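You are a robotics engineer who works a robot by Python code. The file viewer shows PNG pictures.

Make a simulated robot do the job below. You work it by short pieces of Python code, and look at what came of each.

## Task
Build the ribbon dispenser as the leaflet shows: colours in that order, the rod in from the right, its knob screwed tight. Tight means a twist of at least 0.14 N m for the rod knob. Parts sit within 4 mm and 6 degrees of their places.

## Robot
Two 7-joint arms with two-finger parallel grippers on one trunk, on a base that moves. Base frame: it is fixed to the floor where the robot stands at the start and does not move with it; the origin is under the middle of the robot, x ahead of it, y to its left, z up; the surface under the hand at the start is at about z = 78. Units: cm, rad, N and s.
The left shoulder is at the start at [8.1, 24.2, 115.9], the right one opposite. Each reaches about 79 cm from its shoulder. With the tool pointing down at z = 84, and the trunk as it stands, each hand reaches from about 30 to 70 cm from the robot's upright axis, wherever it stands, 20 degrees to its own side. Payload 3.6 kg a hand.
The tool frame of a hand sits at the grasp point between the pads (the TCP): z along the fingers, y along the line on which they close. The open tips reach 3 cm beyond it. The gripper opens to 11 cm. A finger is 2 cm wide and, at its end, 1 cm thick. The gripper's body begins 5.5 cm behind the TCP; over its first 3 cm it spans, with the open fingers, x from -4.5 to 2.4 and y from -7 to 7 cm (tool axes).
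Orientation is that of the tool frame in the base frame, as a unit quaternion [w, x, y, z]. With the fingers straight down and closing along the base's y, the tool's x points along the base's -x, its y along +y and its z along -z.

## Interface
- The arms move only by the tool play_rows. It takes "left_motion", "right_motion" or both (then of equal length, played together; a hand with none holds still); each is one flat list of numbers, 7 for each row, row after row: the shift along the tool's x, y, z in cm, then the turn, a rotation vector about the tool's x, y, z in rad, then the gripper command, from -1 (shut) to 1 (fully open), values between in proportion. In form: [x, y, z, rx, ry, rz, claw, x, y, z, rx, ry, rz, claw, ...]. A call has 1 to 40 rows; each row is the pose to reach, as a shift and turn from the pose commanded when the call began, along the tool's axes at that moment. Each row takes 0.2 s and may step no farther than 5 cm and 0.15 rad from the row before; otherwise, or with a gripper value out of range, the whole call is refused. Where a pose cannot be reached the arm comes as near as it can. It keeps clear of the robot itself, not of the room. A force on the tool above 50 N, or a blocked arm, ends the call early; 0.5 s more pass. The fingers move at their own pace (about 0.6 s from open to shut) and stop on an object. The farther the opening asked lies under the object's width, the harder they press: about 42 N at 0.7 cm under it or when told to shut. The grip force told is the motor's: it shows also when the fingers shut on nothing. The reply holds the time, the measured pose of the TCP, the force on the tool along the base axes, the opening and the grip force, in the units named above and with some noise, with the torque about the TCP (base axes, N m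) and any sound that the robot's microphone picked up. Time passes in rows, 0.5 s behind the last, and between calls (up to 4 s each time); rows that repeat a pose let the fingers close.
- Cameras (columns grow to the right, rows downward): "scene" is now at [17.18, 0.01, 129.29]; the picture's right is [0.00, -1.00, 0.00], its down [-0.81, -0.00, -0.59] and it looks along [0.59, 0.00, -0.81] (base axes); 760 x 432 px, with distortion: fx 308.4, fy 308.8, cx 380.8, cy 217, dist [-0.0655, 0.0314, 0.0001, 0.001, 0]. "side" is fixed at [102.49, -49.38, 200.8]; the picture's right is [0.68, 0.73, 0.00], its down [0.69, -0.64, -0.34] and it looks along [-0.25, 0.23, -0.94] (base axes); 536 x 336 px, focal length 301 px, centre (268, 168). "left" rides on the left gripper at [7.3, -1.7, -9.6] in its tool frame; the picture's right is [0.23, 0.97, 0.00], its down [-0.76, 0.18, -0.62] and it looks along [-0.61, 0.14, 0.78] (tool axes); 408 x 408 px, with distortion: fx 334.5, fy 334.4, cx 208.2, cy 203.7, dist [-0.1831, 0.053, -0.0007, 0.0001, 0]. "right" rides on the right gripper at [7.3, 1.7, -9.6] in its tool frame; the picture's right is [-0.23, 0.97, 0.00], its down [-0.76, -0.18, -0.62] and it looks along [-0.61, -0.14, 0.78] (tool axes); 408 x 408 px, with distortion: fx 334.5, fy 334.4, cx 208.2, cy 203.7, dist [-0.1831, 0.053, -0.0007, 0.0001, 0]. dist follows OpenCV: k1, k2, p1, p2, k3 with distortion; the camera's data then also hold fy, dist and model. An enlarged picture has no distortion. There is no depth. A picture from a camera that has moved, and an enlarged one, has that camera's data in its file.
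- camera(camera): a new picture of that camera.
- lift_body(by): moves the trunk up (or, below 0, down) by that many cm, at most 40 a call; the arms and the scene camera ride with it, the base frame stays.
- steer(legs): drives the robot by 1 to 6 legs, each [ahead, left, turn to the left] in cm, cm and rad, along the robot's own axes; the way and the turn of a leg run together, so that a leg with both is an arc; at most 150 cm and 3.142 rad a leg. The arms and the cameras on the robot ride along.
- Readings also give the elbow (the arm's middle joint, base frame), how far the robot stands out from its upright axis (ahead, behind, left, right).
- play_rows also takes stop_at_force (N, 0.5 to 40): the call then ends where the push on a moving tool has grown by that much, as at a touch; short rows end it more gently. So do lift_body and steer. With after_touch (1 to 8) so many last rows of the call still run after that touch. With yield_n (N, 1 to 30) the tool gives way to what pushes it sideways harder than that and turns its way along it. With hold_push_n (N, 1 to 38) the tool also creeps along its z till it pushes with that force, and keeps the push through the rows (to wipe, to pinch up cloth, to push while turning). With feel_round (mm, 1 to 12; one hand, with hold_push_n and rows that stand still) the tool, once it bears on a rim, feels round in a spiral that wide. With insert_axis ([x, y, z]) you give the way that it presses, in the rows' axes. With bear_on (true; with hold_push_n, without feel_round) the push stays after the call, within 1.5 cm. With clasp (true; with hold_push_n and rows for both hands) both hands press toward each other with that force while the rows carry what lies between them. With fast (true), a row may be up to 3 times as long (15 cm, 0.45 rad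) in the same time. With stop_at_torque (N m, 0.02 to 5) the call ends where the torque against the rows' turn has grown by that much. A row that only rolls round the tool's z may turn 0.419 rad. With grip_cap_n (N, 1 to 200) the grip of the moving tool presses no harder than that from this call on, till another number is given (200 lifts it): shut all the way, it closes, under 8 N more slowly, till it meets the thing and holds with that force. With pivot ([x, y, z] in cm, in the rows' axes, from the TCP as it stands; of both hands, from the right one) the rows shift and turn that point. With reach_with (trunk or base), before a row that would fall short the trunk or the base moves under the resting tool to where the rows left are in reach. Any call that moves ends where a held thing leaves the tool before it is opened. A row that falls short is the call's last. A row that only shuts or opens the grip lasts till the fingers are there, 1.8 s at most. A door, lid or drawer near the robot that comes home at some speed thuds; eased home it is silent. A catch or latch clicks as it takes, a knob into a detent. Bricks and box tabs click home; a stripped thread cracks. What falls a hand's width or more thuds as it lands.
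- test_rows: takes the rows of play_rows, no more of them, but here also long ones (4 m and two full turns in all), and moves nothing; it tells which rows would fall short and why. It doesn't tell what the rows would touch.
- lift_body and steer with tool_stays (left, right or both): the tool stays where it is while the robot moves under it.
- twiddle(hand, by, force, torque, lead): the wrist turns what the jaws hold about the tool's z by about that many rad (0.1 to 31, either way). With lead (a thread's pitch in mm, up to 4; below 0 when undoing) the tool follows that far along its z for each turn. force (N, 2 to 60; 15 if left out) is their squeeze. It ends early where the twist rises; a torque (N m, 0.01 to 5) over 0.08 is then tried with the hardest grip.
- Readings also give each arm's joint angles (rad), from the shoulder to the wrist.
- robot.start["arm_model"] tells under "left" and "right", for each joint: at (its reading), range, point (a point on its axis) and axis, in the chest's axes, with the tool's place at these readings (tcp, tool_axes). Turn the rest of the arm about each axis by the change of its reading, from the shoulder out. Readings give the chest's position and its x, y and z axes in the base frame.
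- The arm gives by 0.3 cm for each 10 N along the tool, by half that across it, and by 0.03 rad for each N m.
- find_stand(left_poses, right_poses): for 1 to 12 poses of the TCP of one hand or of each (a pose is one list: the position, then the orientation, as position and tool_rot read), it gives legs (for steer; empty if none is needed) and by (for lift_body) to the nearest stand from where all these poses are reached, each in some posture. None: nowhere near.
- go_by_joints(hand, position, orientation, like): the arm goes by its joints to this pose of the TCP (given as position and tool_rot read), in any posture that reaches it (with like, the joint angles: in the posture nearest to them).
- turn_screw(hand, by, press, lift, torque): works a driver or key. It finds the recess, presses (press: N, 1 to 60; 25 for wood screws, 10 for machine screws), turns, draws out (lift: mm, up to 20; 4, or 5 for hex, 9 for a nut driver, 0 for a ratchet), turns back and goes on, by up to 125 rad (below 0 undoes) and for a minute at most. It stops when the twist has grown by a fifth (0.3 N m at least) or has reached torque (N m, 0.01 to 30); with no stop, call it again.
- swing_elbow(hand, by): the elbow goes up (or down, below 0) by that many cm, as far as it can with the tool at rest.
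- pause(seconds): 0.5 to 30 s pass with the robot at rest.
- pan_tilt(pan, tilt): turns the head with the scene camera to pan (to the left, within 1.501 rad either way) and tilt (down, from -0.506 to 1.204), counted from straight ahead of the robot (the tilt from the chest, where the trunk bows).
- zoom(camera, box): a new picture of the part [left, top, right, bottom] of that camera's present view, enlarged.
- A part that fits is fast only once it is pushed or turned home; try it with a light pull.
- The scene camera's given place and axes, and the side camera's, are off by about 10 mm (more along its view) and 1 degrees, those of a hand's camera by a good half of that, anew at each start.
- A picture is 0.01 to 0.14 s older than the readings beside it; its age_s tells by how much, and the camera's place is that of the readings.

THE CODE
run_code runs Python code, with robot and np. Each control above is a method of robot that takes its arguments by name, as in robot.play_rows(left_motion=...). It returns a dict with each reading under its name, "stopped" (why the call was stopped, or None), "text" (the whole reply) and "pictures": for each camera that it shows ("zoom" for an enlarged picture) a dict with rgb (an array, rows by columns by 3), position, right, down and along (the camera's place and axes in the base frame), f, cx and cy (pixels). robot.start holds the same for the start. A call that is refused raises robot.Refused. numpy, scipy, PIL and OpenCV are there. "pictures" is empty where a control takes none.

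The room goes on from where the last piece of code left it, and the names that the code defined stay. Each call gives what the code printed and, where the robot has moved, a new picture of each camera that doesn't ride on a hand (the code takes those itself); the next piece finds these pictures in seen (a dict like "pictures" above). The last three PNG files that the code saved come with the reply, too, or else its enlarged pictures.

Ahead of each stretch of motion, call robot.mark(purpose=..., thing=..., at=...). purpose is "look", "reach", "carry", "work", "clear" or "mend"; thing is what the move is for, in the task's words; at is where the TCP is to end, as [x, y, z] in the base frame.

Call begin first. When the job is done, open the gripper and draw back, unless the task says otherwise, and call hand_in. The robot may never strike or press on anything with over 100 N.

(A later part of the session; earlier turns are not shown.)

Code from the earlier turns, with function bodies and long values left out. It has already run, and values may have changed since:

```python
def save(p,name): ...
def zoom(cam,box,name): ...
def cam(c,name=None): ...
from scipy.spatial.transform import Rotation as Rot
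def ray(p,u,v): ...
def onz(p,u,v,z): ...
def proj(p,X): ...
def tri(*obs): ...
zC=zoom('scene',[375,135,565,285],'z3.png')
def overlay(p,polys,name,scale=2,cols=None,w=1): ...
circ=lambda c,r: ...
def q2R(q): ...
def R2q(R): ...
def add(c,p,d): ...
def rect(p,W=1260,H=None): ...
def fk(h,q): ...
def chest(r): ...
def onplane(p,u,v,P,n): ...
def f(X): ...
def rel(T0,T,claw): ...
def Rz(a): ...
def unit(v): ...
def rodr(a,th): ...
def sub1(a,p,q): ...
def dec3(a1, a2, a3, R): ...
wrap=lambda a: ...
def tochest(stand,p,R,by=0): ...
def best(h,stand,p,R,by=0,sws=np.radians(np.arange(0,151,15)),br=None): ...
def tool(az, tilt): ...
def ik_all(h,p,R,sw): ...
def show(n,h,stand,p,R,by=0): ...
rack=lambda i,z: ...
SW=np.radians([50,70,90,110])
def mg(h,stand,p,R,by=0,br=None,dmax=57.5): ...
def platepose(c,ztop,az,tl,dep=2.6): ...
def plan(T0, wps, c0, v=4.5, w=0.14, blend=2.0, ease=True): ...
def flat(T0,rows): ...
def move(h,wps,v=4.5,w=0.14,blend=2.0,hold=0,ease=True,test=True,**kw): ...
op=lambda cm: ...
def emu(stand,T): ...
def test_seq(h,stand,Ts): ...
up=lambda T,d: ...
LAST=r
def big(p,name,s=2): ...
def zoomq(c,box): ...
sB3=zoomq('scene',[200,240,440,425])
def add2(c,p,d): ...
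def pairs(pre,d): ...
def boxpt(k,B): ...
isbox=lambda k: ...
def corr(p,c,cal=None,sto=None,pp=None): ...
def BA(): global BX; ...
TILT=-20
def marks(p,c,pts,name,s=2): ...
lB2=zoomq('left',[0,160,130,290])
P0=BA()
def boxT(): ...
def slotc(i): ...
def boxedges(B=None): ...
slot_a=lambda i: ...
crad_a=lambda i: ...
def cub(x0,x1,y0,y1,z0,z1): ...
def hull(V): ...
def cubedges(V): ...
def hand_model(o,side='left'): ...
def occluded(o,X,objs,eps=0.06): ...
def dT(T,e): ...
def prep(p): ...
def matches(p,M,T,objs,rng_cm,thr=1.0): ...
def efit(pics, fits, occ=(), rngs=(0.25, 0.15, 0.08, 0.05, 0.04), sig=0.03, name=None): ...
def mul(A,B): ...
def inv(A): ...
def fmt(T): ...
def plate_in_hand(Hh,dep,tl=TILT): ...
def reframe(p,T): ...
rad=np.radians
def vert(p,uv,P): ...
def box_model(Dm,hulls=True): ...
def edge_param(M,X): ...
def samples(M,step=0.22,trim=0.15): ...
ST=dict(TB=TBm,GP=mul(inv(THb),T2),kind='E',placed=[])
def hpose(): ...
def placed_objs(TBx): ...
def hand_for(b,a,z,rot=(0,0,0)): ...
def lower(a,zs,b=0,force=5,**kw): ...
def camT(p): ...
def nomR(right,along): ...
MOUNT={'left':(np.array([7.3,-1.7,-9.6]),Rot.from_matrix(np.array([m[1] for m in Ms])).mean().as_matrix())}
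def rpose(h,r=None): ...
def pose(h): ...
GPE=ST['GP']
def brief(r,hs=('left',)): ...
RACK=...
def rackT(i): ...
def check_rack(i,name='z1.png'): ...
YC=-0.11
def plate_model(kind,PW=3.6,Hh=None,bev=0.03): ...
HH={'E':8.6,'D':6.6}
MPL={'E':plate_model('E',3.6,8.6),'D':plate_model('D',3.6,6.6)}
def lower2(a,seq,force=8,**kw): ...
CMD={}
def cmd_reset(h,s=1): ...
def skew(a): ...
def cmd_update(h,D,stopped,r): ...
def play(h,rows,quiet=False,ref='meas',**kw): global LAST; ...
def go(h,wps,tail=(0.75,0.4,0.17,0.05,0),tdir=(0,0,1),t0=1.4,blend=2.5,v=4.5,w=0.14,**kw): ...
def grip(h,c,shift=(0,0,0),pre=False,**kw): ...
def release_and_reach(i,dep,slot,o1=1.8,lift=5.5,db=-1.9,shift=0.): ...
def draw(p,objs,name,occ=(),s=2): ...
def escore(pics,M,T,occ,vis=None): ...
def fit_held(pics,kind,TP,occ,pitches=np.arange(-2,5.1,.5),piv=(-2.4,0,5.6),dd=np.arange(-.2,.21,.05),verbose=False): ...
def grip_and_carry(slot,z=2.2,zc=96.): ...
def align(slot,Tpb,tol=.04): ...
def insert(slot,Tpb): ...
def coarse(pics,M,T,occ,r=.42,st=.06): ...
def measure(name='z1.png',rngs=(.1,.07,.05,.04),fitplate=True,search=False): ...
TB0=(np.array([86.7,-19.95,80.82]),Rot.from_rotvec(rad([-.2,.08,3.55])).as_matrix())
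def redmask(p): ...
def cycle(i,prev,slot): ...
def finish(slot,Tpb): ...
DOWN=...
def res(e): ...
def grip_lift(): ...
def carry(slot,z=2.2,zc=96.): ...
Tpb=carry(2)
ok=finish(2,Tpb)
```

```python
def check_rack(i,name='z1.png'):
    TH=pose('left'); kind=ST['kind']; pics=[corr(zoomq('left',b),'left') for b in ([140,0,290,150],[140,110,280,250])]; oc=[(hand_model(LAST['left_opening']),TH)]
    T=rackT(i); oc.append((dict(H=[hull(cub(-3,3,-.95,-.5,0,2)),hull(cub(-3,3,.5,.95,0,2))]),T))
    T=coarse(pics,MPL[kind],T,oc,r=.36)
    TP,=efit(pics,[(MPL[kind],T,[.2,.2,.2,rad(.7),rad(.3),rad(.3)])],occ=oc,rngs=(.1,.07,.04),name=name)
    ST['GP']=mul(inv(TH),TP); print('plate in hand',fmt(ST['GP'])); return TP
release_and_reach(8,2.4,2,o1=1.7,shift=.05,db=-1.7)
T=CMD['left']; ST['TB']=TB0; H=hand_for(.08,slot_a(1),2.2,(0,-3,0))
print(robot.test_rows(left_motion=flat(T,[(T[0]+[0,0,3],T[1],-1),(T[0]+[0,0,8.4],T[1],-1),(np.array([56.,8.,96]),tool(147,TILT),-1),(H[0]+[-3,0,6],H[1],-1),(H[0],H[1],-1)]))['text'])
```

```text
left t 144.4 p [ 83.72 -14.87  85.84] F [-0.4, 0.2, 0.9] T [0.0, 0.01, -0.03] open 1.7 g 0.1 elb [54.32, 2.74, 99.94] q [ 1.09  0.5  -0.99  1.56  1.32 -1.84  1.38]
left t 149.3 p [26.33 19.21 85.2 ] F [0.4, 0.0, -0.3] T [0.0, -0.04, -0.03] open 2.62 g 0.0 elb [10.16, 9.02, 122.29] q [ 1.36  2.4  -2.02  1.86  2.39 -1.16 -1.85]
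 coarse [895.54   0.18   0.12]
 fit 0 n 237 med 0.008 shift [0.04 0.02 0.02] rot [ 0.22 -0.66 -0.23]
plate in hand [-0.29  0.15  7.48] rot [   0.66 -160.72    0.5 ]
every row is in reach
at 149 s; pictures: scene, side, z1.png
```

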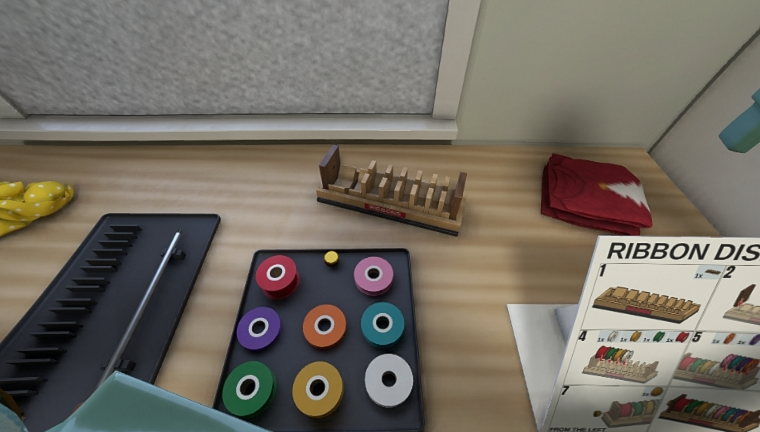

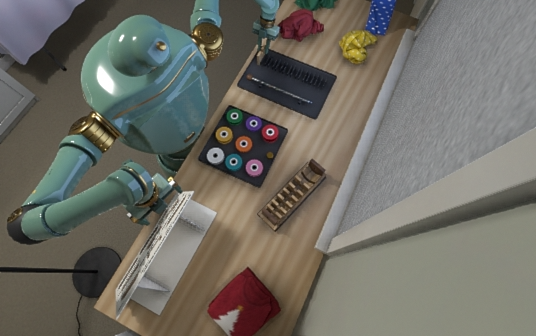

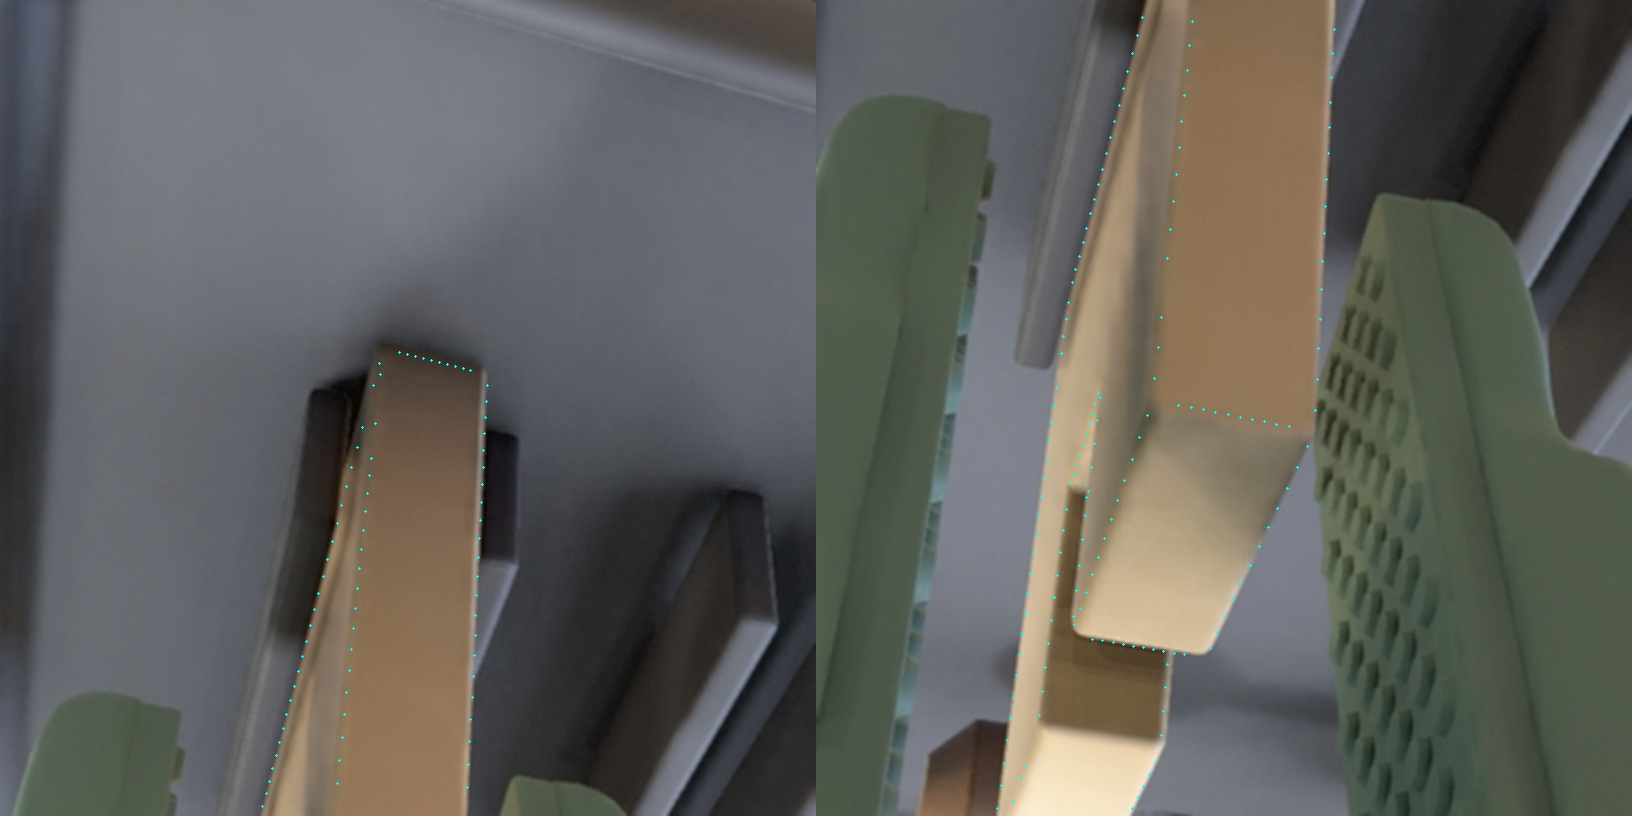

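```python
ST['GP']=(np.array([-0.15,0.11,7.47]),Rot.from_rotvec(rad([-.15,-160.03,-.45])).as_matrix())
r=grip_lift(); print(fmt(ST['GP']))
if not r['stopped']: Tpb=carry(1); print(slot_a(1))
```

```text
left t 150.1 p [26.52 19.34 85.23] F [0.4, -0.1, -0.2] T [0.03, 0.01, -0.03] open 0.91 g 41.8 elb [9.92, 9.06, 122.63] q [ 1.36  2.39 -2.02  1.86  2.39 -1.16 -1.85]
left t 151.8 p [26.54 19.38 88.16] F [-0.1, -0.5, 0.0] T [0.0, 0.02, 0.03] open 0.91 g 42.1 elb [10.05, 8.34, 124.28] q [ 1.3   2.44 -1.92  1.9   2.44 -1.22 -1.83]
 search pitch 1.5 dx,dz 0.15 0.0
 fit 0 n 116 med 0.004 shift [ 0.05 -0.01  0.  ] rot [-0.09 -0.44  0.  ]
[-0.18 -0.12  7.55] rot [  -0.31 -158.97   -0.23]
left t 156.7 p [ 83.13 -11.35  89.81] F [0.1, 0.3, 0.2] T [0.03, 0.0, 0.0] open 0.9 g 42.0 elb [57.14, 4.89, 122.43] q [-1.06  2.57  0.82  1.71  1.58 -0.92  1.47]
 search pitch 1.5 dx,dz -0.1 -0.1
 fit 0 n 122 med 0.009 shift [-0.07 -0.01  0.01] rot [-0.1   0.34 -0.02]
 coarse [2988.84    0.18    0.12]
 fit 0 n 659 med 0.008 shift [-0.01 -0.02 -0.  ] rot [ 0.16 -0.01  0.09]
plate in box [-0.2   8.66  2.01] rot [-0.13 -1.22 -0.36]  in hand [ 0.17 -0.13  7.57] rot [  -0.3  -157.13   -0.37]  box [ 86.7  -19.78  80.91] rot [-0.04  0.07  3.64]
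8.8
at 157 s; pictures: scene, side, z2.png, z1.png
```

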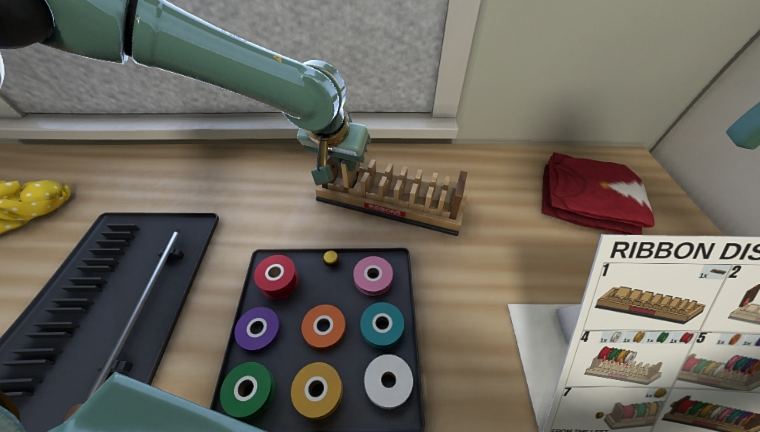

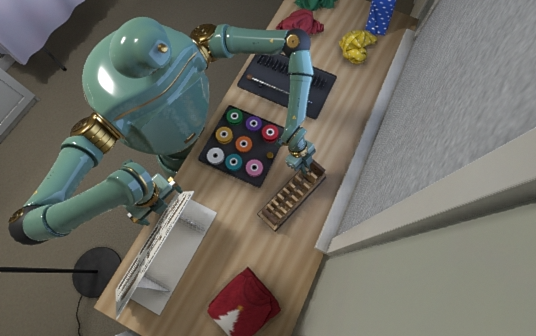

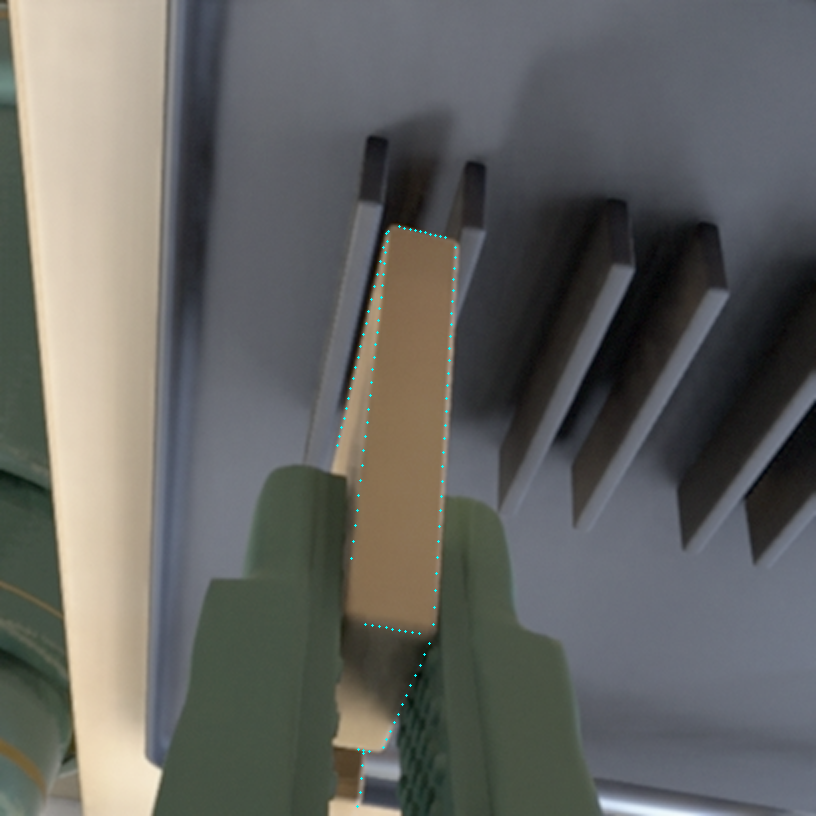

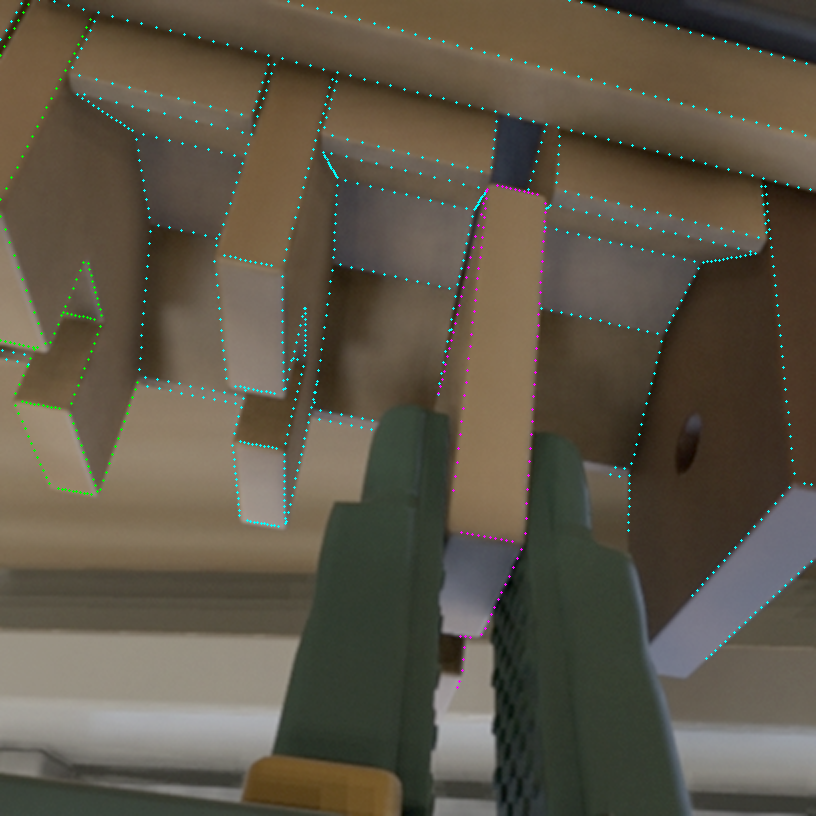

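```python
T=pose('left')
print(robot.test_rows(left_motion=flat(T,[(*hand_for(b,slot_a(1),z,(0,p,0)),-1) for b,z,p in [(.08,1.9,-3)]+DOWN]))['text'])
print(LAST['text'])
def solutions(h,T,r=None,sws=range(0,151,15)):
    r=r or LAST; x,y,hd=r['robot x, y, heading']; pc,Rc,c,M=tochest((x,y,hd),*T,by=r['chest position'][2]-116.1)
    for sw in sws:
        for q,m_,E,W,d_ in ik_all(h,pc,Rc,rad(sw)):
            if m_>0: print(sw,np.round(q,2),round(m_,2),(c+M@E).round())
solutions('left',T,sws=range(30,121,30))
```

```text
left hand would fall short: row 16, 17, 18, 19 (row 16: joint 1, 2 at its end (1 is at the shoulder); short by 0.4 cm and 0.0 rad; another posture of the arm reaches the last pose; with reach_with the robot looks for a place from which the rows are in reach)
time_s: 156.7
left_position: [83.13, -11.35, 89.81]
left_tool_rot: [0.208, -0.026, 0.978, 0.007]
left_ft_force: [0.1, 0.3, 0.2]
left_torque: [0.03, 0.0, 0.0]
left_opening: 0.9
left_gripper_force: 42.0
left_joint angles: [-1.058, 2.567, 0.817, 1.71, 1.58, -0.916, 1.47]
left_elbow: [57.14, 4.89, 122.43]
right_position: [68.73, -57.71, 118.84]
right_tool_rot: [-0.001, -0.042, 0.999, 0.0]
right_ft_force: [0.0, -0.1, -0.2]
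right_torque: [0.03, -0.01, -0.02]
right_opening: 11.0
right_gripper_force: 0.1
right_joint angles: [2.34, 0.906, -1.553, 1.909, -1.972, 2.424, -2.976]
right_elbow: [56.08, -81.58, 127.3]
left joints allow a turn about the tool's z of: [4.363, -1.396]
trunk travel left (down, up): [-27.5, 48.9]
robot x, y, heading: [25.83, -36.87, 0.09]
stands out: [61.2, 29.1, 47.1, 53.4]
chest position: [32.38, -36.48, 115.72]
chest axes: [[0.9807, 0.0841, -0.1765], [-0.0854, 0.9963, 0.0], [0.1759, 0.0151, 0.9843]]
head pan, tilt: [0.3, 0.881]
60 [ 2.02  0.6  -2.24  1.69  1.58 -0.99  1.46] 0.33 [ 57.   6. 121.]
60 [ 2.02  0.6  -2.24  1.69 -2.09  0.99 -2.21] 0.33 [ 57.   6. 121.]
60 [-1.12  2.55  0.91  1.69  1.58 -0.99  1.46] 0.02 [ 57.   6. 121.]
60 [-1.12  2.55  0.91  1.69 -2.09  0.99 -2.21] 0.02 [ 57.   6. 121.]
90 [ 1.57  0.72 -1.59  1.69  1.49 -1.45  1.44] 0.83 [ 55.   9. 111.]
90 [ 1.57  0.72 -1.59  1.69 -2.49  1.45 -2.54] 0.38 [ 55.   9. 111.]
120 [ 1.12  0.61 -0.94  1.69  1.38 -1.87  1.37] 0.83 [ 53.   6. 101.]
at 157 s; pictures: scene, side
```

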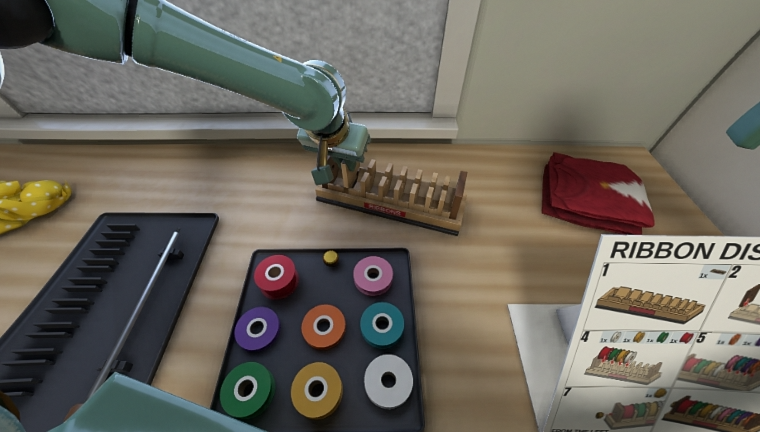

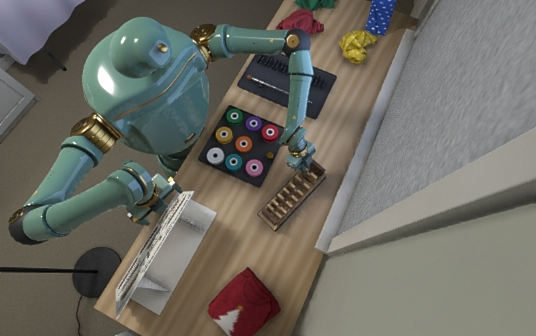

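```python
lower2(slot_a(1),[(.0,1.97,-2),(.08,1.93,-3),(.08,1.88,-3)]); Tpb=measure('z1.png')
T=pose('left')
print(robot.test_rows(left_motion=flat(T,[(*hand_for(b,slot_a(1),z,(0,p,0)),-1) for b,z,p in DOWN]))['text'])
```

```text
left t 157.6 p [ 83.17 -11.28  89.58] F [-0.1, 1.0, -0.6] T [0.02, 0.02, 0.01] open 0.9 g 41.9 elb [57.23, 4.96, 122.48] q [-1.06  2.57  0.81  1.73  1.51 -0.91  1.53]
plate by kinematics [0.2  8.74 1.7 ] rot [-0.06 -2.81  0.08]
 fit 0 n 120 med 0.008 shift [-0.   -0.01 -0.  ] rot [-0.09 -0.02 -0.03]
 coarse [2694.03    0.06    0.12]
 fit 0 n 607 med 0.007 shift [ 0.13  0.04 -0.12] rot [-0.01 -0.02  0.04]
plate in box [0.03 8.79 1.83] rot [ 0.02 -2.82  0.09]  in hand [ 0.17 -0.14  7.57] rot [  -0.28 -157.15   -0.51]  box [ 86.86 -19.83  80.8 ] rot [-0.21  0.06  3.59]
left hand would fall short: row 15, 16, 17, 18 (row 15: joint 1, 2 at its end (1 is at the shoulder); short by 0.4 cm and 0.0 rad; another posture of the arm reaches the last pose; with reach_with the robot looks for a place from which the rows are in reach)
at 158 s; pictures: scene, side, z1.png
```

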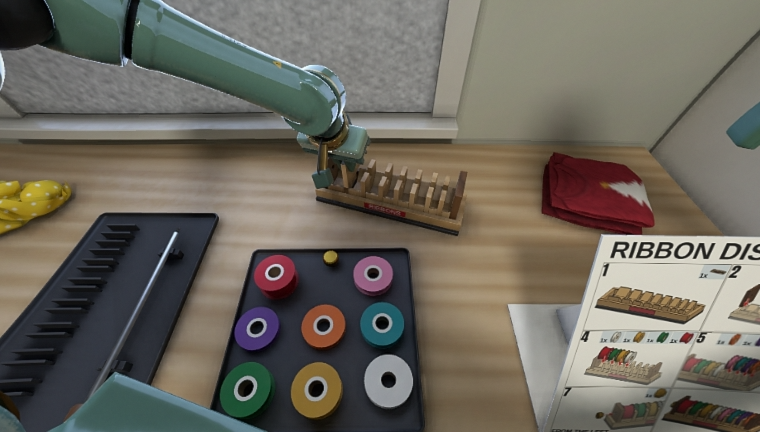

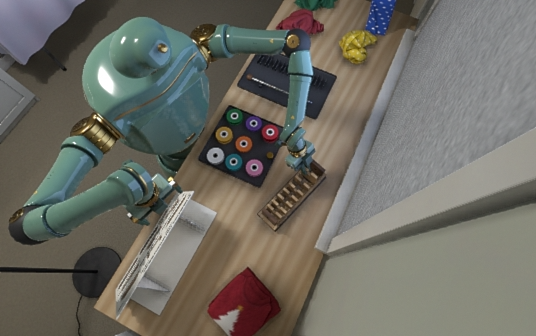

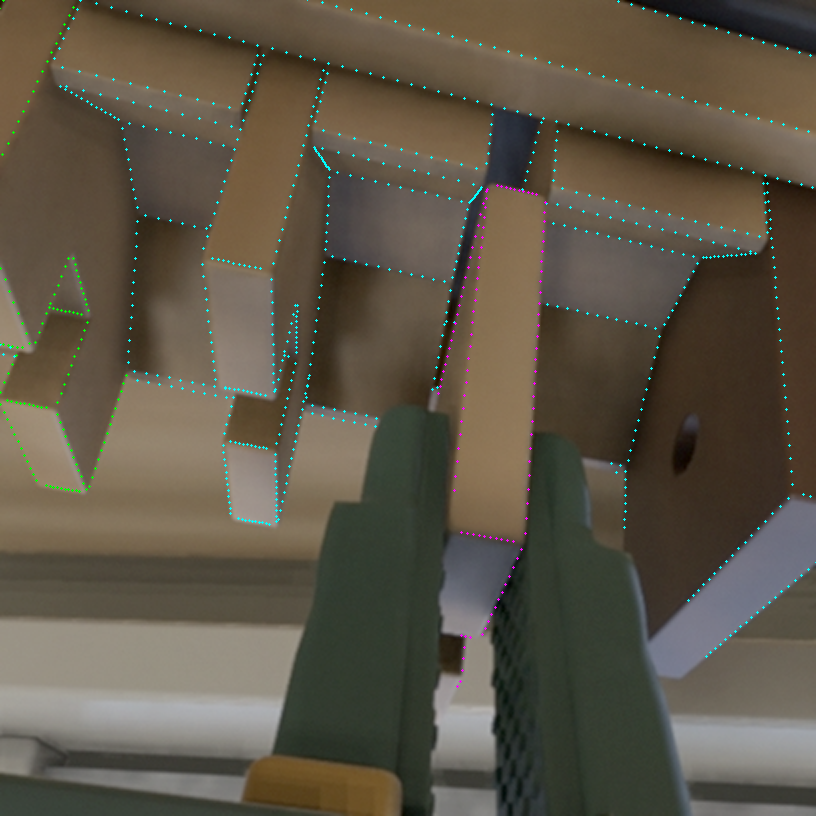

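```python
lower2(slot_a(1),DOWN[:13]+[(-.12,-.75,0)]); Tpb=measure('z1.png',fitplate=False)
```

```text
left t 160.7 p [ 83.26 -11.2   87.22] F [1.3, -1.6, -0.8] T [-0.07, -0.02, -0.06] open 0.9 g 41.8 elb [57.76, 5.27, 119.86] q [-1.14  2.56  0.86  1.67  1.55 -0.93  1.46]
plate by kinematics [-0.23  8.74 -0.55] rot [-0.35 -0.2  -0.  ]
 coarse [2795.46    0.06    0.18]
 fit 0 n 569 med 0.007 shift [ 0.05 -0.02 -0.06] rot [0.07 0.06 0.16]
plate in box [-0.16  8.78 -0.67] rot [-0.44 -0.28 -0.12]  in hand [ 0.17 -0.14  7.57] rot [  -0.28 -157.15   -0.51]  box [ 86.82 -19.87  80.91] rot [-0.13  0.14  3.71]
at 161 s; pictures: scene, side, z1.png
```

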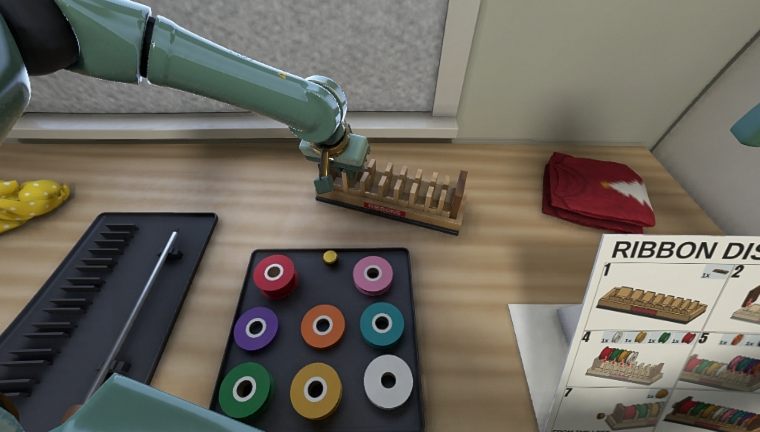

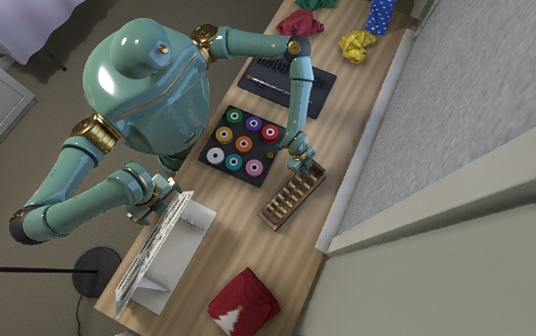

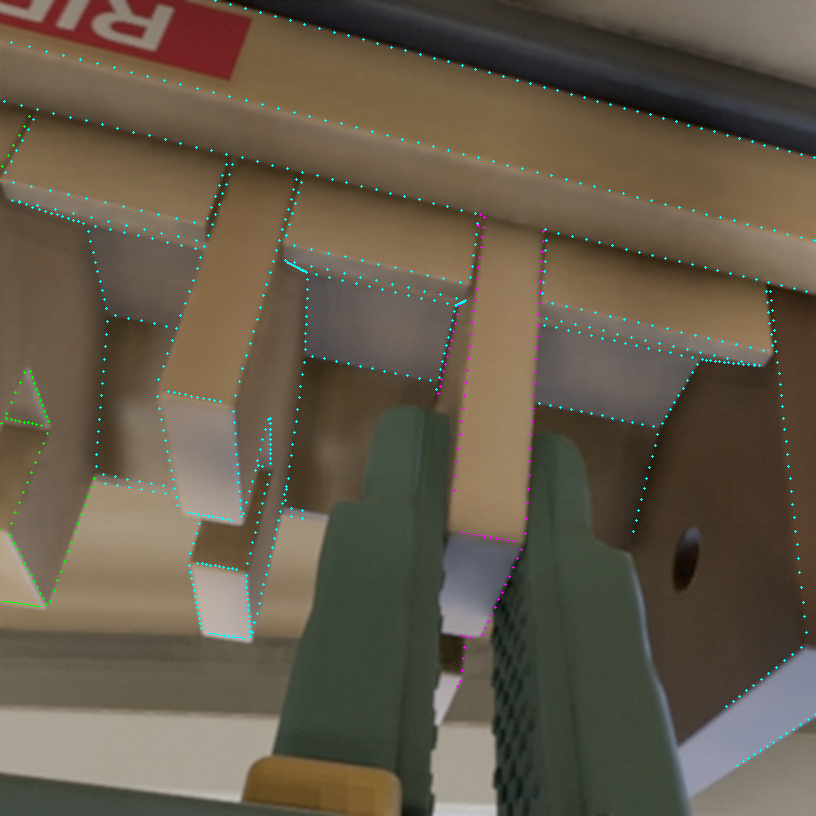

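```python
TH=pose('left'); Mc=MOUNT['left']
camV=cub(-1.8,1.8,-1.8,1.8,-3.6,0)@Mc[1].T+Mc[0]
Mcam=dict(H=[hull(camV)],E=np.array(cubedges(camV)))
V1=cub(-2.4,2.4,-6,6,-9.5,-5.5); V2=cub(-4.5,-2.4,-2,2,-9.5,-5.5)
Mb=dict(H=[hull(V1),hull(V2)],E=np.array(cubedges(V1)+cubedges(V2)))
draw(corr(zoomq('scene',[280,110,420,200]),'scene'),[(Mcam,TH),(Mb,TH)],'z1.png')
draw(corr(zoomq('side',[275,130,330,185]),'side'),[(Mcam,TH),(Mb,TH)],'z2.png')
print(camV.round(1))
```

```text
[[ 10.4  -4.3 -11.3]
 [  8.3  -3.8  -8.5]
 [  7.7  -3.6 -13.5]
 [  5.5  -3.1 -10.7]
 [ 11.3  -0.8 -11.3]
 [  9.1  -0.3  -8.5]
 [  8.5  -0.1 -13.5]
 [  6.3   0.4 -10.7]]
at 161 s; pictures: z1.png, z2.png
```

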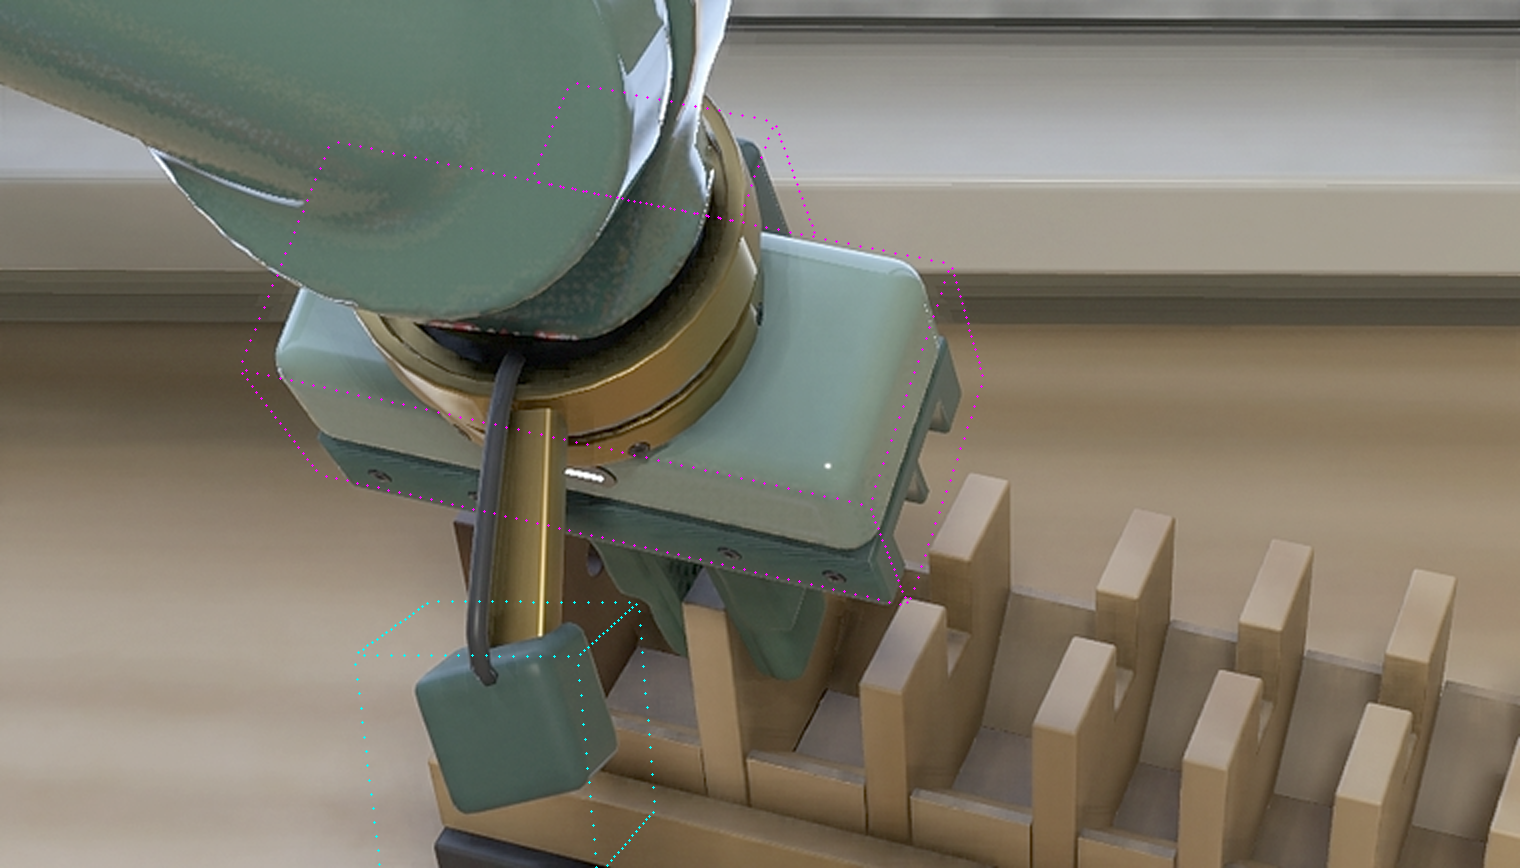

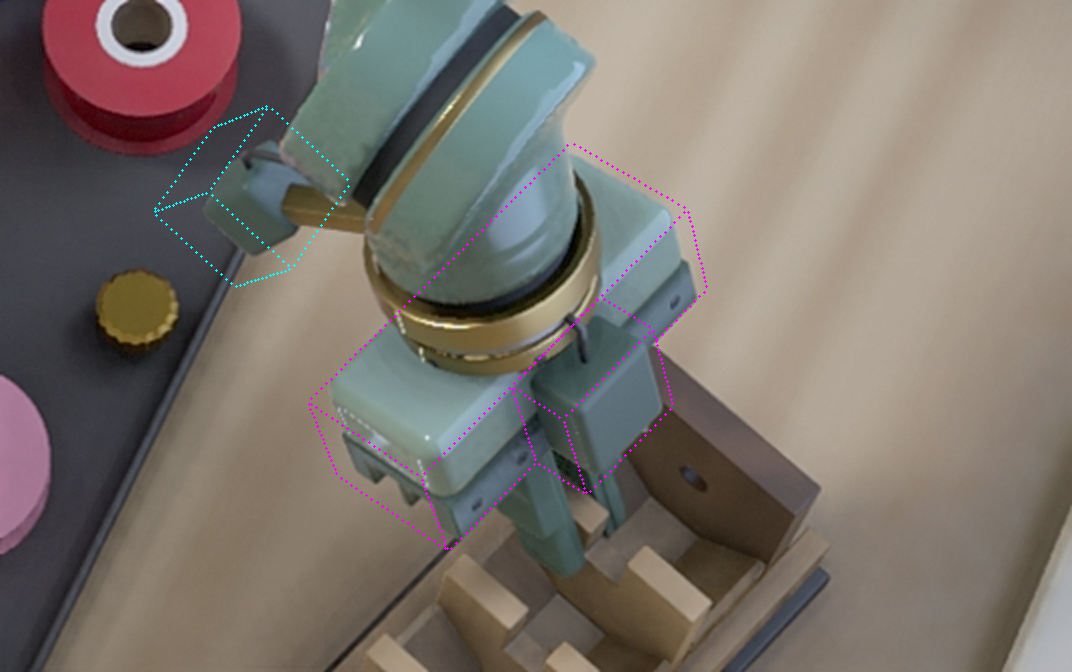

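```python
sT=zoomq('scene',[195,235,455,432]); sT['stand']=1
sdT=zoomq('side',[190,100,300,195]); sdT['stand']=1
def circ3(c,r,n=60):
    a=np.linspace(0,2*np.pi,n); return np.stack([c[0]+r*np.cos(a),c[1]+r*np.sin(a),c[2]+0*a],1)
COL=['red','green','yellow','white','pink','teal','purple','orange']
c3=corr(sB3,'scene')
pts={k:onz(c3,u/2,v/2,79.0) for k,(u,v) in dict(l1=(463,85),l2=(263,785),r1=(1175,70),r2=(1243,840),b1=(520,44),b2=(1140,37)).items()}
cC_=corr(zC,'scene'); pts['f1']=onz(cC_,330,425,79.); pts['f2']=onz(cC_,640,297,79.)
ta=np.arctan2(*(pts['l1']-pts['l2']+pts['r1']-pts['r2'])[1::-1]); tn=np.array([np.cos(ta),np.sin(ta),0]); tm=np.array([-tn[1],tn[0],0]); print(np.degrees(ta))
for k,v in pts.items(): print(k,round(v@tn,2),round(v@tm,2))
for k in COL+['knob']: print(k,round(P0[k]@tn,2),round(P0[k]@tm,2),round(P0[k][2],2))
TR_=dict(n0=(pts['f1']+pts['f2'])@tn/2,n1=(pts['b1']+pts['b2'])@tn/2,m0=(pts['r1']+pts['r2'])@tm/2,m1=(pts['l1']+pts['l2'])@tm/2)
def rect3(i,z): return [tn*a+tm*b+[0,0,z] for a,b in [(TR_['n0']+i,TR_['m0']+i),(TR_['n1']-i,TR_['m0']+i),(TR_['n1']-i,TR_['m1']-i),(TR_['n0']+i,TR_['m1']-i),(TR_['n0']+i,TR_['m0']+i)]]
pol=[rect3(0,79.),rect3(.45,78.25)]+[circ3(P0[k],3.5) for k in COL]+[circ3([*P0[k][:2],78.25],3.5) for k in COL]
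overlay(corr(sdT,'side'),pol,'z1.png',cols=['cyan']); overlay(corr(sT,'scene'),pol,'z2.png',cols=['cyan']); overlay(corr(lB2,'left'),pol+[rect3(0,77.9)],'z3.png',cols=['cyan'])
```

```text
22.252055940116012
l1 57.3 -24.34
l2 32.5 -24.33
r1 57.58 -54.12
r2 30.6 -54.13
b1 59.3 -26.27
b2 59.26 -52.74
f1 29.46 -27.61
f2 29.32 -51.37
red 52.82 -30.27 81.65
green 34.89 -29.33 80.72
yellow 34.83 -39.25 80.66
white 36.0 -49.44 80.01
pink 53.31 -47.24 80.02
teal 44.33 -48.71 79.97
purple 43.93 -28.49 79.44
orange 44.29 -39.21 79.41
knob 56.88 -39.39 79.83
at 161 s; pictures: z1.png, z2.png, z3.png
```

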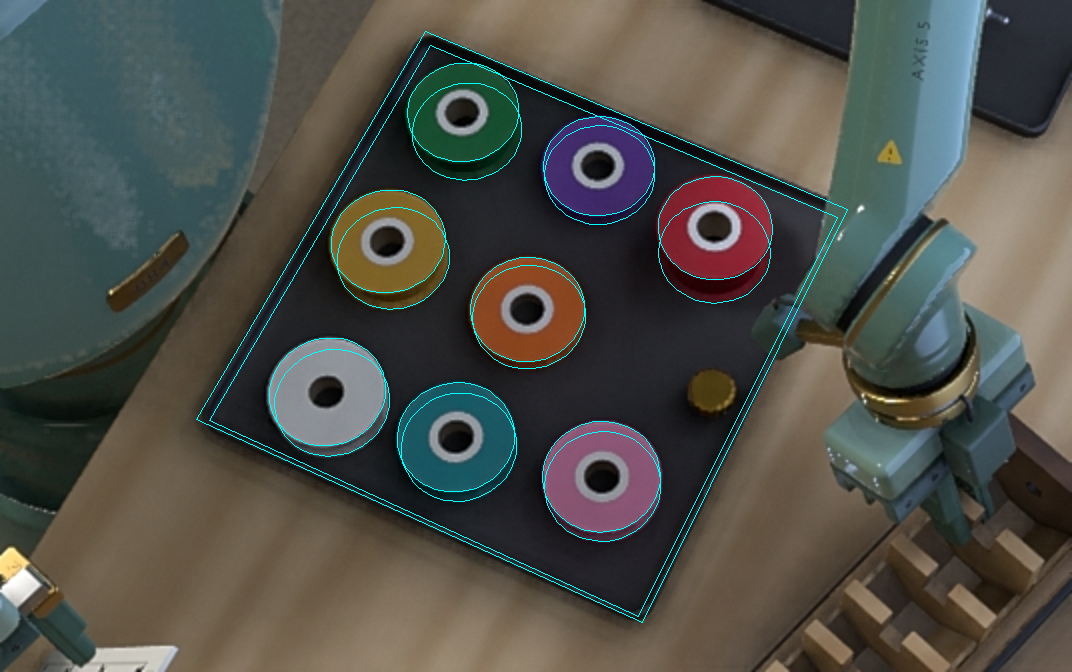

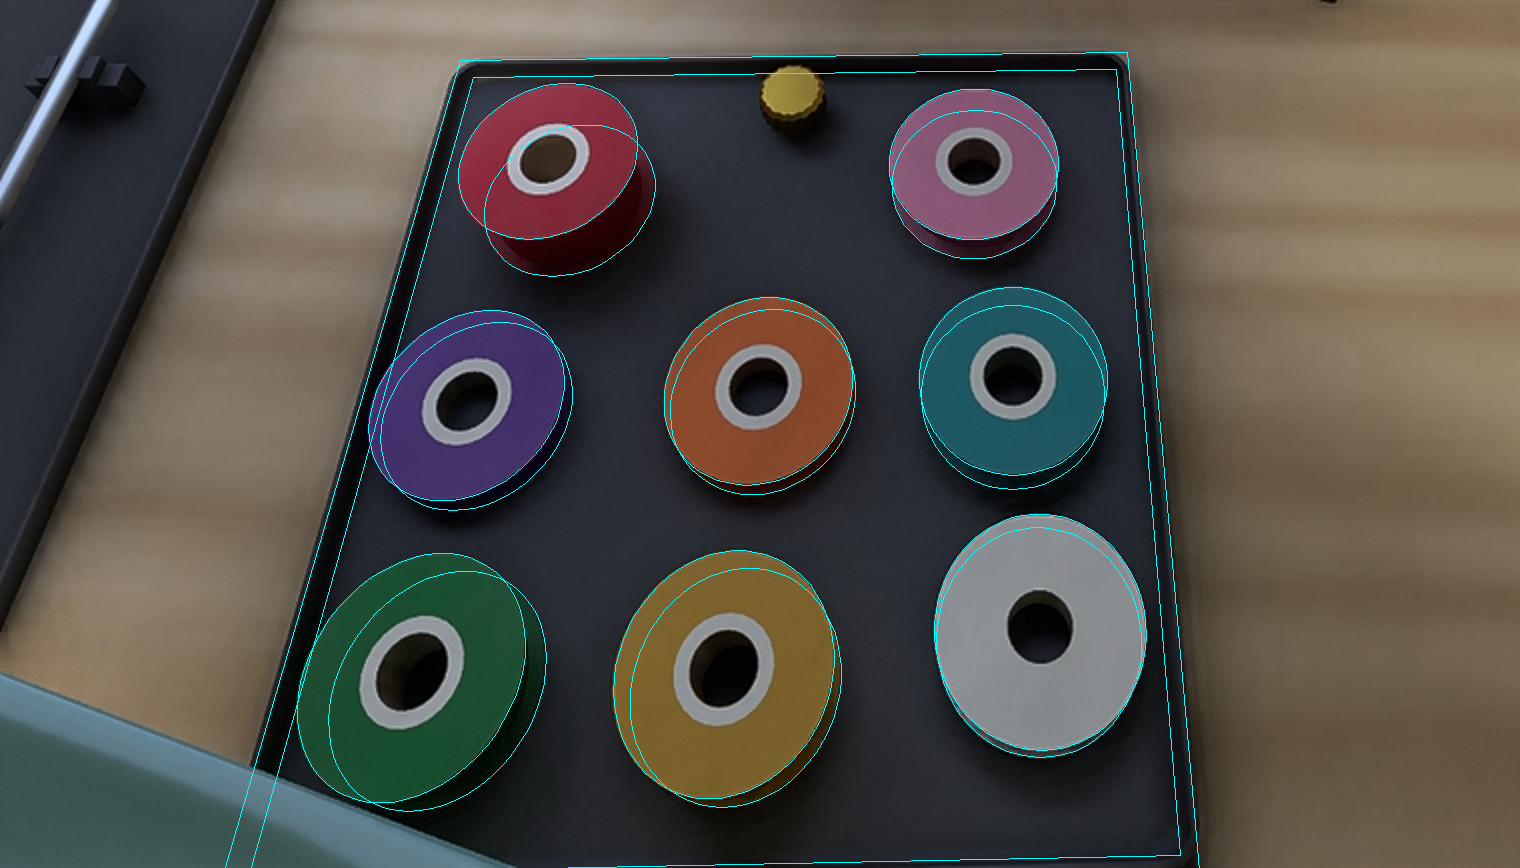

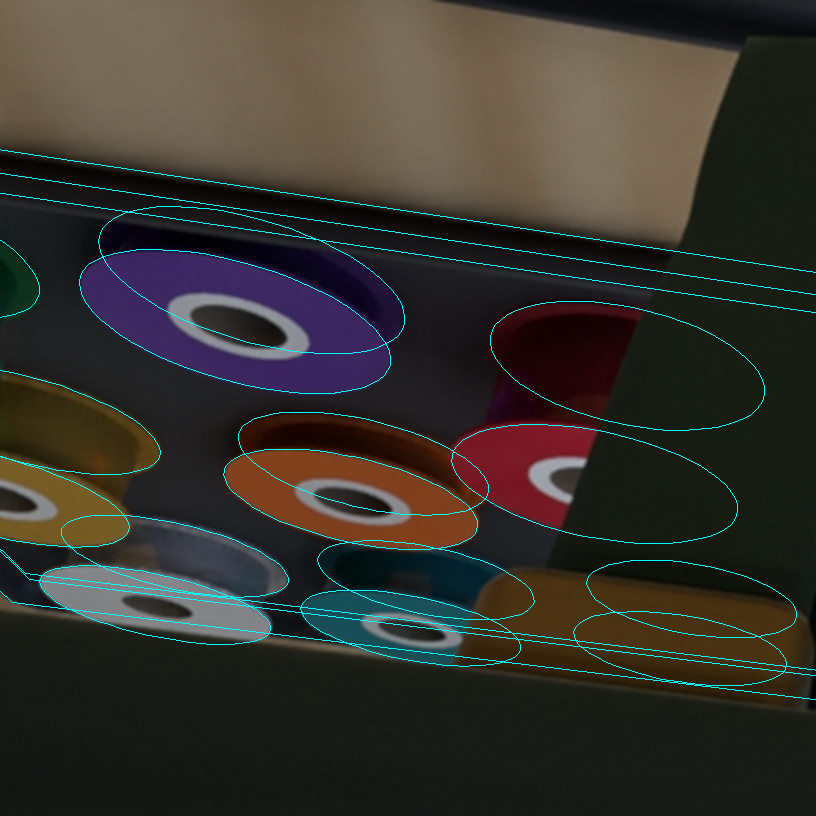

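```python
SW_={'red':3.4,'green':2.4,'yellow':2.4,'white':1.8,'pink':1.8,'teal':1.8,'purple':1.2,'orange':1.2}
ZT=78.25; AL=45.
def boxpts(x0,x1,y0,y1,z0,z1,st=.35):
    g=np.stack(np.meshgrid(*[np.linspace(a,b,max(2,int((b-a)/st)+1)) for a,b in ((x0,x1),(y0,y1),(z0,z1))],indexing='ij'),-1).reshape(-1,3)
    return g[(np.isclose(g,[x0,y0,z0])|np.isclose(g,[x1,y1,z1])).any(1)]
def handpts(o,side='left'):
    P=[boxpts(-2.4,2.4,-5.9,5.9,-9.5,-5.5,.8),boxpts(-4.5,-2.4,-1.8,1.8,-9.7,-5.7,.6),boxpts(-1.25,1.25,-1.25,1.25,-2.3,0,.6)@MOUNT[side][1].T+MOUNT[side][0],boxpts(-3.9,3.9,-3.9,3.9,-22,-9.5,1.3)]
    for s in (1,-1): P+=[boxpts(-1,1,*sorted((s*o/2,s*(o/2+1.05))),0,3.05),boxpts(-1,1,*sorted((s*o/2,s*(o/2+1.5))),-5.5,0)]
    return np.vstack(P)
def sd_cyl(P,c,r,zt):
    a=np.linalg.norm(P[:,:2]-c[:2],axis=1)-r; b=P[:,2]-zt; return np.where((a>0)&(b>0),np.hypot(a,b),np.maximum(a,b))
def sd_rim(P):
    n_=P@tn; m_=P@tm; din=np.min([n_-TR_['n0'],TR_['n1']-n_,m_-TR_['m0'],TR_['m1']-m_],0); a=np.abs(din-.2)-.3; b=P[:,2]-79.15; return np.where((a>0)&(b>0),np.hypot(a,b),np.maximum(a,b))
C1S={3.4:.33,2.4:-.2,1.8:-.4,1.2:-.45}
def pickpose(k,psi,al=AL,h=0.05,c=None):
    R=tool(psi,-al); u=np.array([np.cos(rad(psi)),np.sin(rad(psi)),0]); c=P0[k] if c is None else c
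    C1=np.array([c[0],c[1],ZT+h])-u*C1S[SW_[k]]; return C1-R@[1,0,3.05],R
def clear(k,psi,o=8.0):
    T=pickpose(k,psi); P=handpts(o)@T[1].T+T[0]; d={'rim':sd_rim(P).min(),'knob':sd_cyl(P,P0['knob'],1.45,79.9).min()}
    for j in COL[COL.index(k)+1:]: d[j]=sd_cyl(P,P0[j],3.5,ZT+SW_[j]).min()
    j=min(d,key=d.get); return d[j],j
for S in [(26,-37,rad(-3)),(24.5,-31,rad(-3))]:
  print(S)
  for k in COL:
    s=''
    for psi in range(10,131,10):
        c_,j=clear(k,psi); m_=mg('left',S,*pickpose(k,psi),br=-1)
        if c_>.15 and m_>.1: s+=' %d:%.1f/%.2f'%(psi,c_,m_)
    T=pickpose(k,0); Gs=mul(inv(T),(np.array([*P0[k][:2],ZT+SW_[k]/2]),np.eye(3)))[0]; R=tool(-86.45,45); c=TB0[0]+TB0[1]@[0,crad_a(COL.index(k)),3.1+2.3]
    b=best('left',S,c-R@Gs,R,sws=SW,br=-1); R2=tool(93.55,45); b2=best('left',S,c-R2@Gs,R2,sws=SW,br=-1)
    print(k,s,'| place',None if b is None else (round(b[1],2),round(b[4],1)),None if b2 is None else (round(b2[1],2),round(b2[4],1),b2[0].round(1)))
```

```text
(26, -37, np.float64(-0.05235987755982989))
red  10:0.3/0.28 20:0.3/0.29 30:0.4/0.31 40:0.5/0.34 50:0.7/0.39 60:1.0/0.46 70:0.6/0.53 80:0.4/0.61 90:0.4/0.55 100:0.5/0.48 110:0.5/0.40 120:0.6/0.33 130:0.8/0.26 | place (np.float64(0.44), np.float64(55.4)) (np.float64(0.59), np.float64(54.6), array([ 1.7,  0.3, -2. ,  1.1,  2. , -2.2,  0.1]))
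green  70:0.3/0.15 80:0.4/0.13 | place (np.float64(0.49), np.float64(54.2)) (np.float64(0.59), np.float64(55.8), array([ 1.7,  0.2, -2. ,  1. ,  2.1, -2.2,  0.1]))
yellow  10:0.9/0.40 20:1.3/0.36 30:1.7/0.32 40:1.6/0.27 50:1.6/0.22 60:1.1/0.17 70:0.6/0.12 | place (np.float64(0.54), np.float64(53.5)) (np.float64(0.49), np.float64(57.2), array([ 1.6,  0.1, -2. ,  0.8,  2.1, -2.3,  0.1]))
white  70:0.4/0.25 | place (np.float64(0.58), np.float64(53.0)) (np.float64(0.37), np.float64(58.7), array([ 1.5, -0. , -1.7,  0.7,  1.9, -2.5,  0.2]))
pink  10:1.2/0.24 20:1.3/0.30 30:1.3/0.36 40:1.4/0.43 50:1.5/0.51 60:1.1/0.60 70:0.7/0.71 80:0.5/0.66 90:0.3/0.56 100:0.3/0.47 110:0.4/0.38 120:0.4/0.31 130:0.5/0.24 | place (np.float64(0.62), np.float64(52.8)) (np.float64(0.17), np.float64(60.1), array([ 1.5, -0.2, -1.7,  0.3,  1.8, -2.3, -0. ]))
teal  50:0.2/0.63 60:0.6/0.55 70:1.0/0.46 80:1.5/0.38 90:2.1/0.30 100:2.4/0.22 110:2.2/0.15 | place (np.float64(0.61), np.float64(52.8)) None
purple  90:0.4/0.32 100:1.0/0.26 110:1.5/0.21 120:1.2/0.15 | place (np.float64(0.59), np.float64(52.9)) None
orange  10:1.7/0.39 20:1.5/0.43 30:2.2/0.48 40:2.4/0.55 50:2.5/0.51 60:3.3/0.45 70:2.8/0.38 80:2.5/0.32 90:2.3/0.25 100:2.2/0.18 110:2.2/0.11 | place (np.float64(0.56), np.float64(53.1)) None
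(24.5, -31, np.float64(-0.05235987755982989))
red  10:0.3/0.28 20:0.3/0.30 30:0.4/0.33 40:0.5/0.40 50:0.7/0.47 60:1.0/0.55 70:0.6/0.63 80:0.4/0.56 90:0.4/0.48 100:0.5/0.40 110:0.5/0.33 120:0.6/0.25 130:0.8/0.18 | place (np.float64(0.5), np.float64(55.0)) (np.float64(0.53), np.float64(57.4), array([ 1.6,  0.1, -2. ,  0.8,  2. , -2.2,  0.1]))
green  | place (np.float64(0.55), np.float64(54.3)) (np.float64(0.38), np.float64(59.1), array([ 1.5, -0. , -1.6,  0.6,  1.8, -2.4,  0.1]))
yellow  10:0.9/0.52 20:1.3/0.46 30:1.7/0.40 40:1.6/0.34 50:1.6/0.27 60:1.1/0.21 70:0.6/0.14 | place (np.float64(0.59), np.float64(54.0)) None
white  70:0.4/0.34 | place (np.float64(0.63), np.float64(53.9)) None
pink  10:1.2/0.26 20:1.3/0.32 30:1.3/0.38 40:1.4/0.46 50:1.5/0.54 60:1.1/0.65 70:0.7/0.77 80:0.5/0.71 90:0.3/0.60 100:0.3/0.51 110:0.4/0.42 120:0.4/0.35 130:0.5/0.29 | place (np.float64(0.62), np.float64(54.0)) None
teal  50:0.2/0.73 60:0.6/0.63 70:1.0/0.54 80:1.5/0.45 90:2.1/0.36 100:2.4/0.28 110:2.2/0.22 120:2.5/0.17 130:2.5/0.14 | place (np.float64(0.6), np.float64(54.3)) None
purple  90:0.4/0.23 100:1.0/0.17 110:1.5/0.11 | place (np.float64(0.58), np.float64(54.7)) None
orange  10:1.7/0.39 20:1.5/0.45 30:2.2/0.53 40:2.4/0.61 50:2.5/0.55 60:3.3/0.47 70:2.8/0.39 80:2.5/0.32 90:2.3/0.24 100:2.2/0.17 110:2.2/0.10 | place (np.float64(0.57), np.float64(55.2)) None
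at 161 s; pictures: none, as the robot has not moved
```

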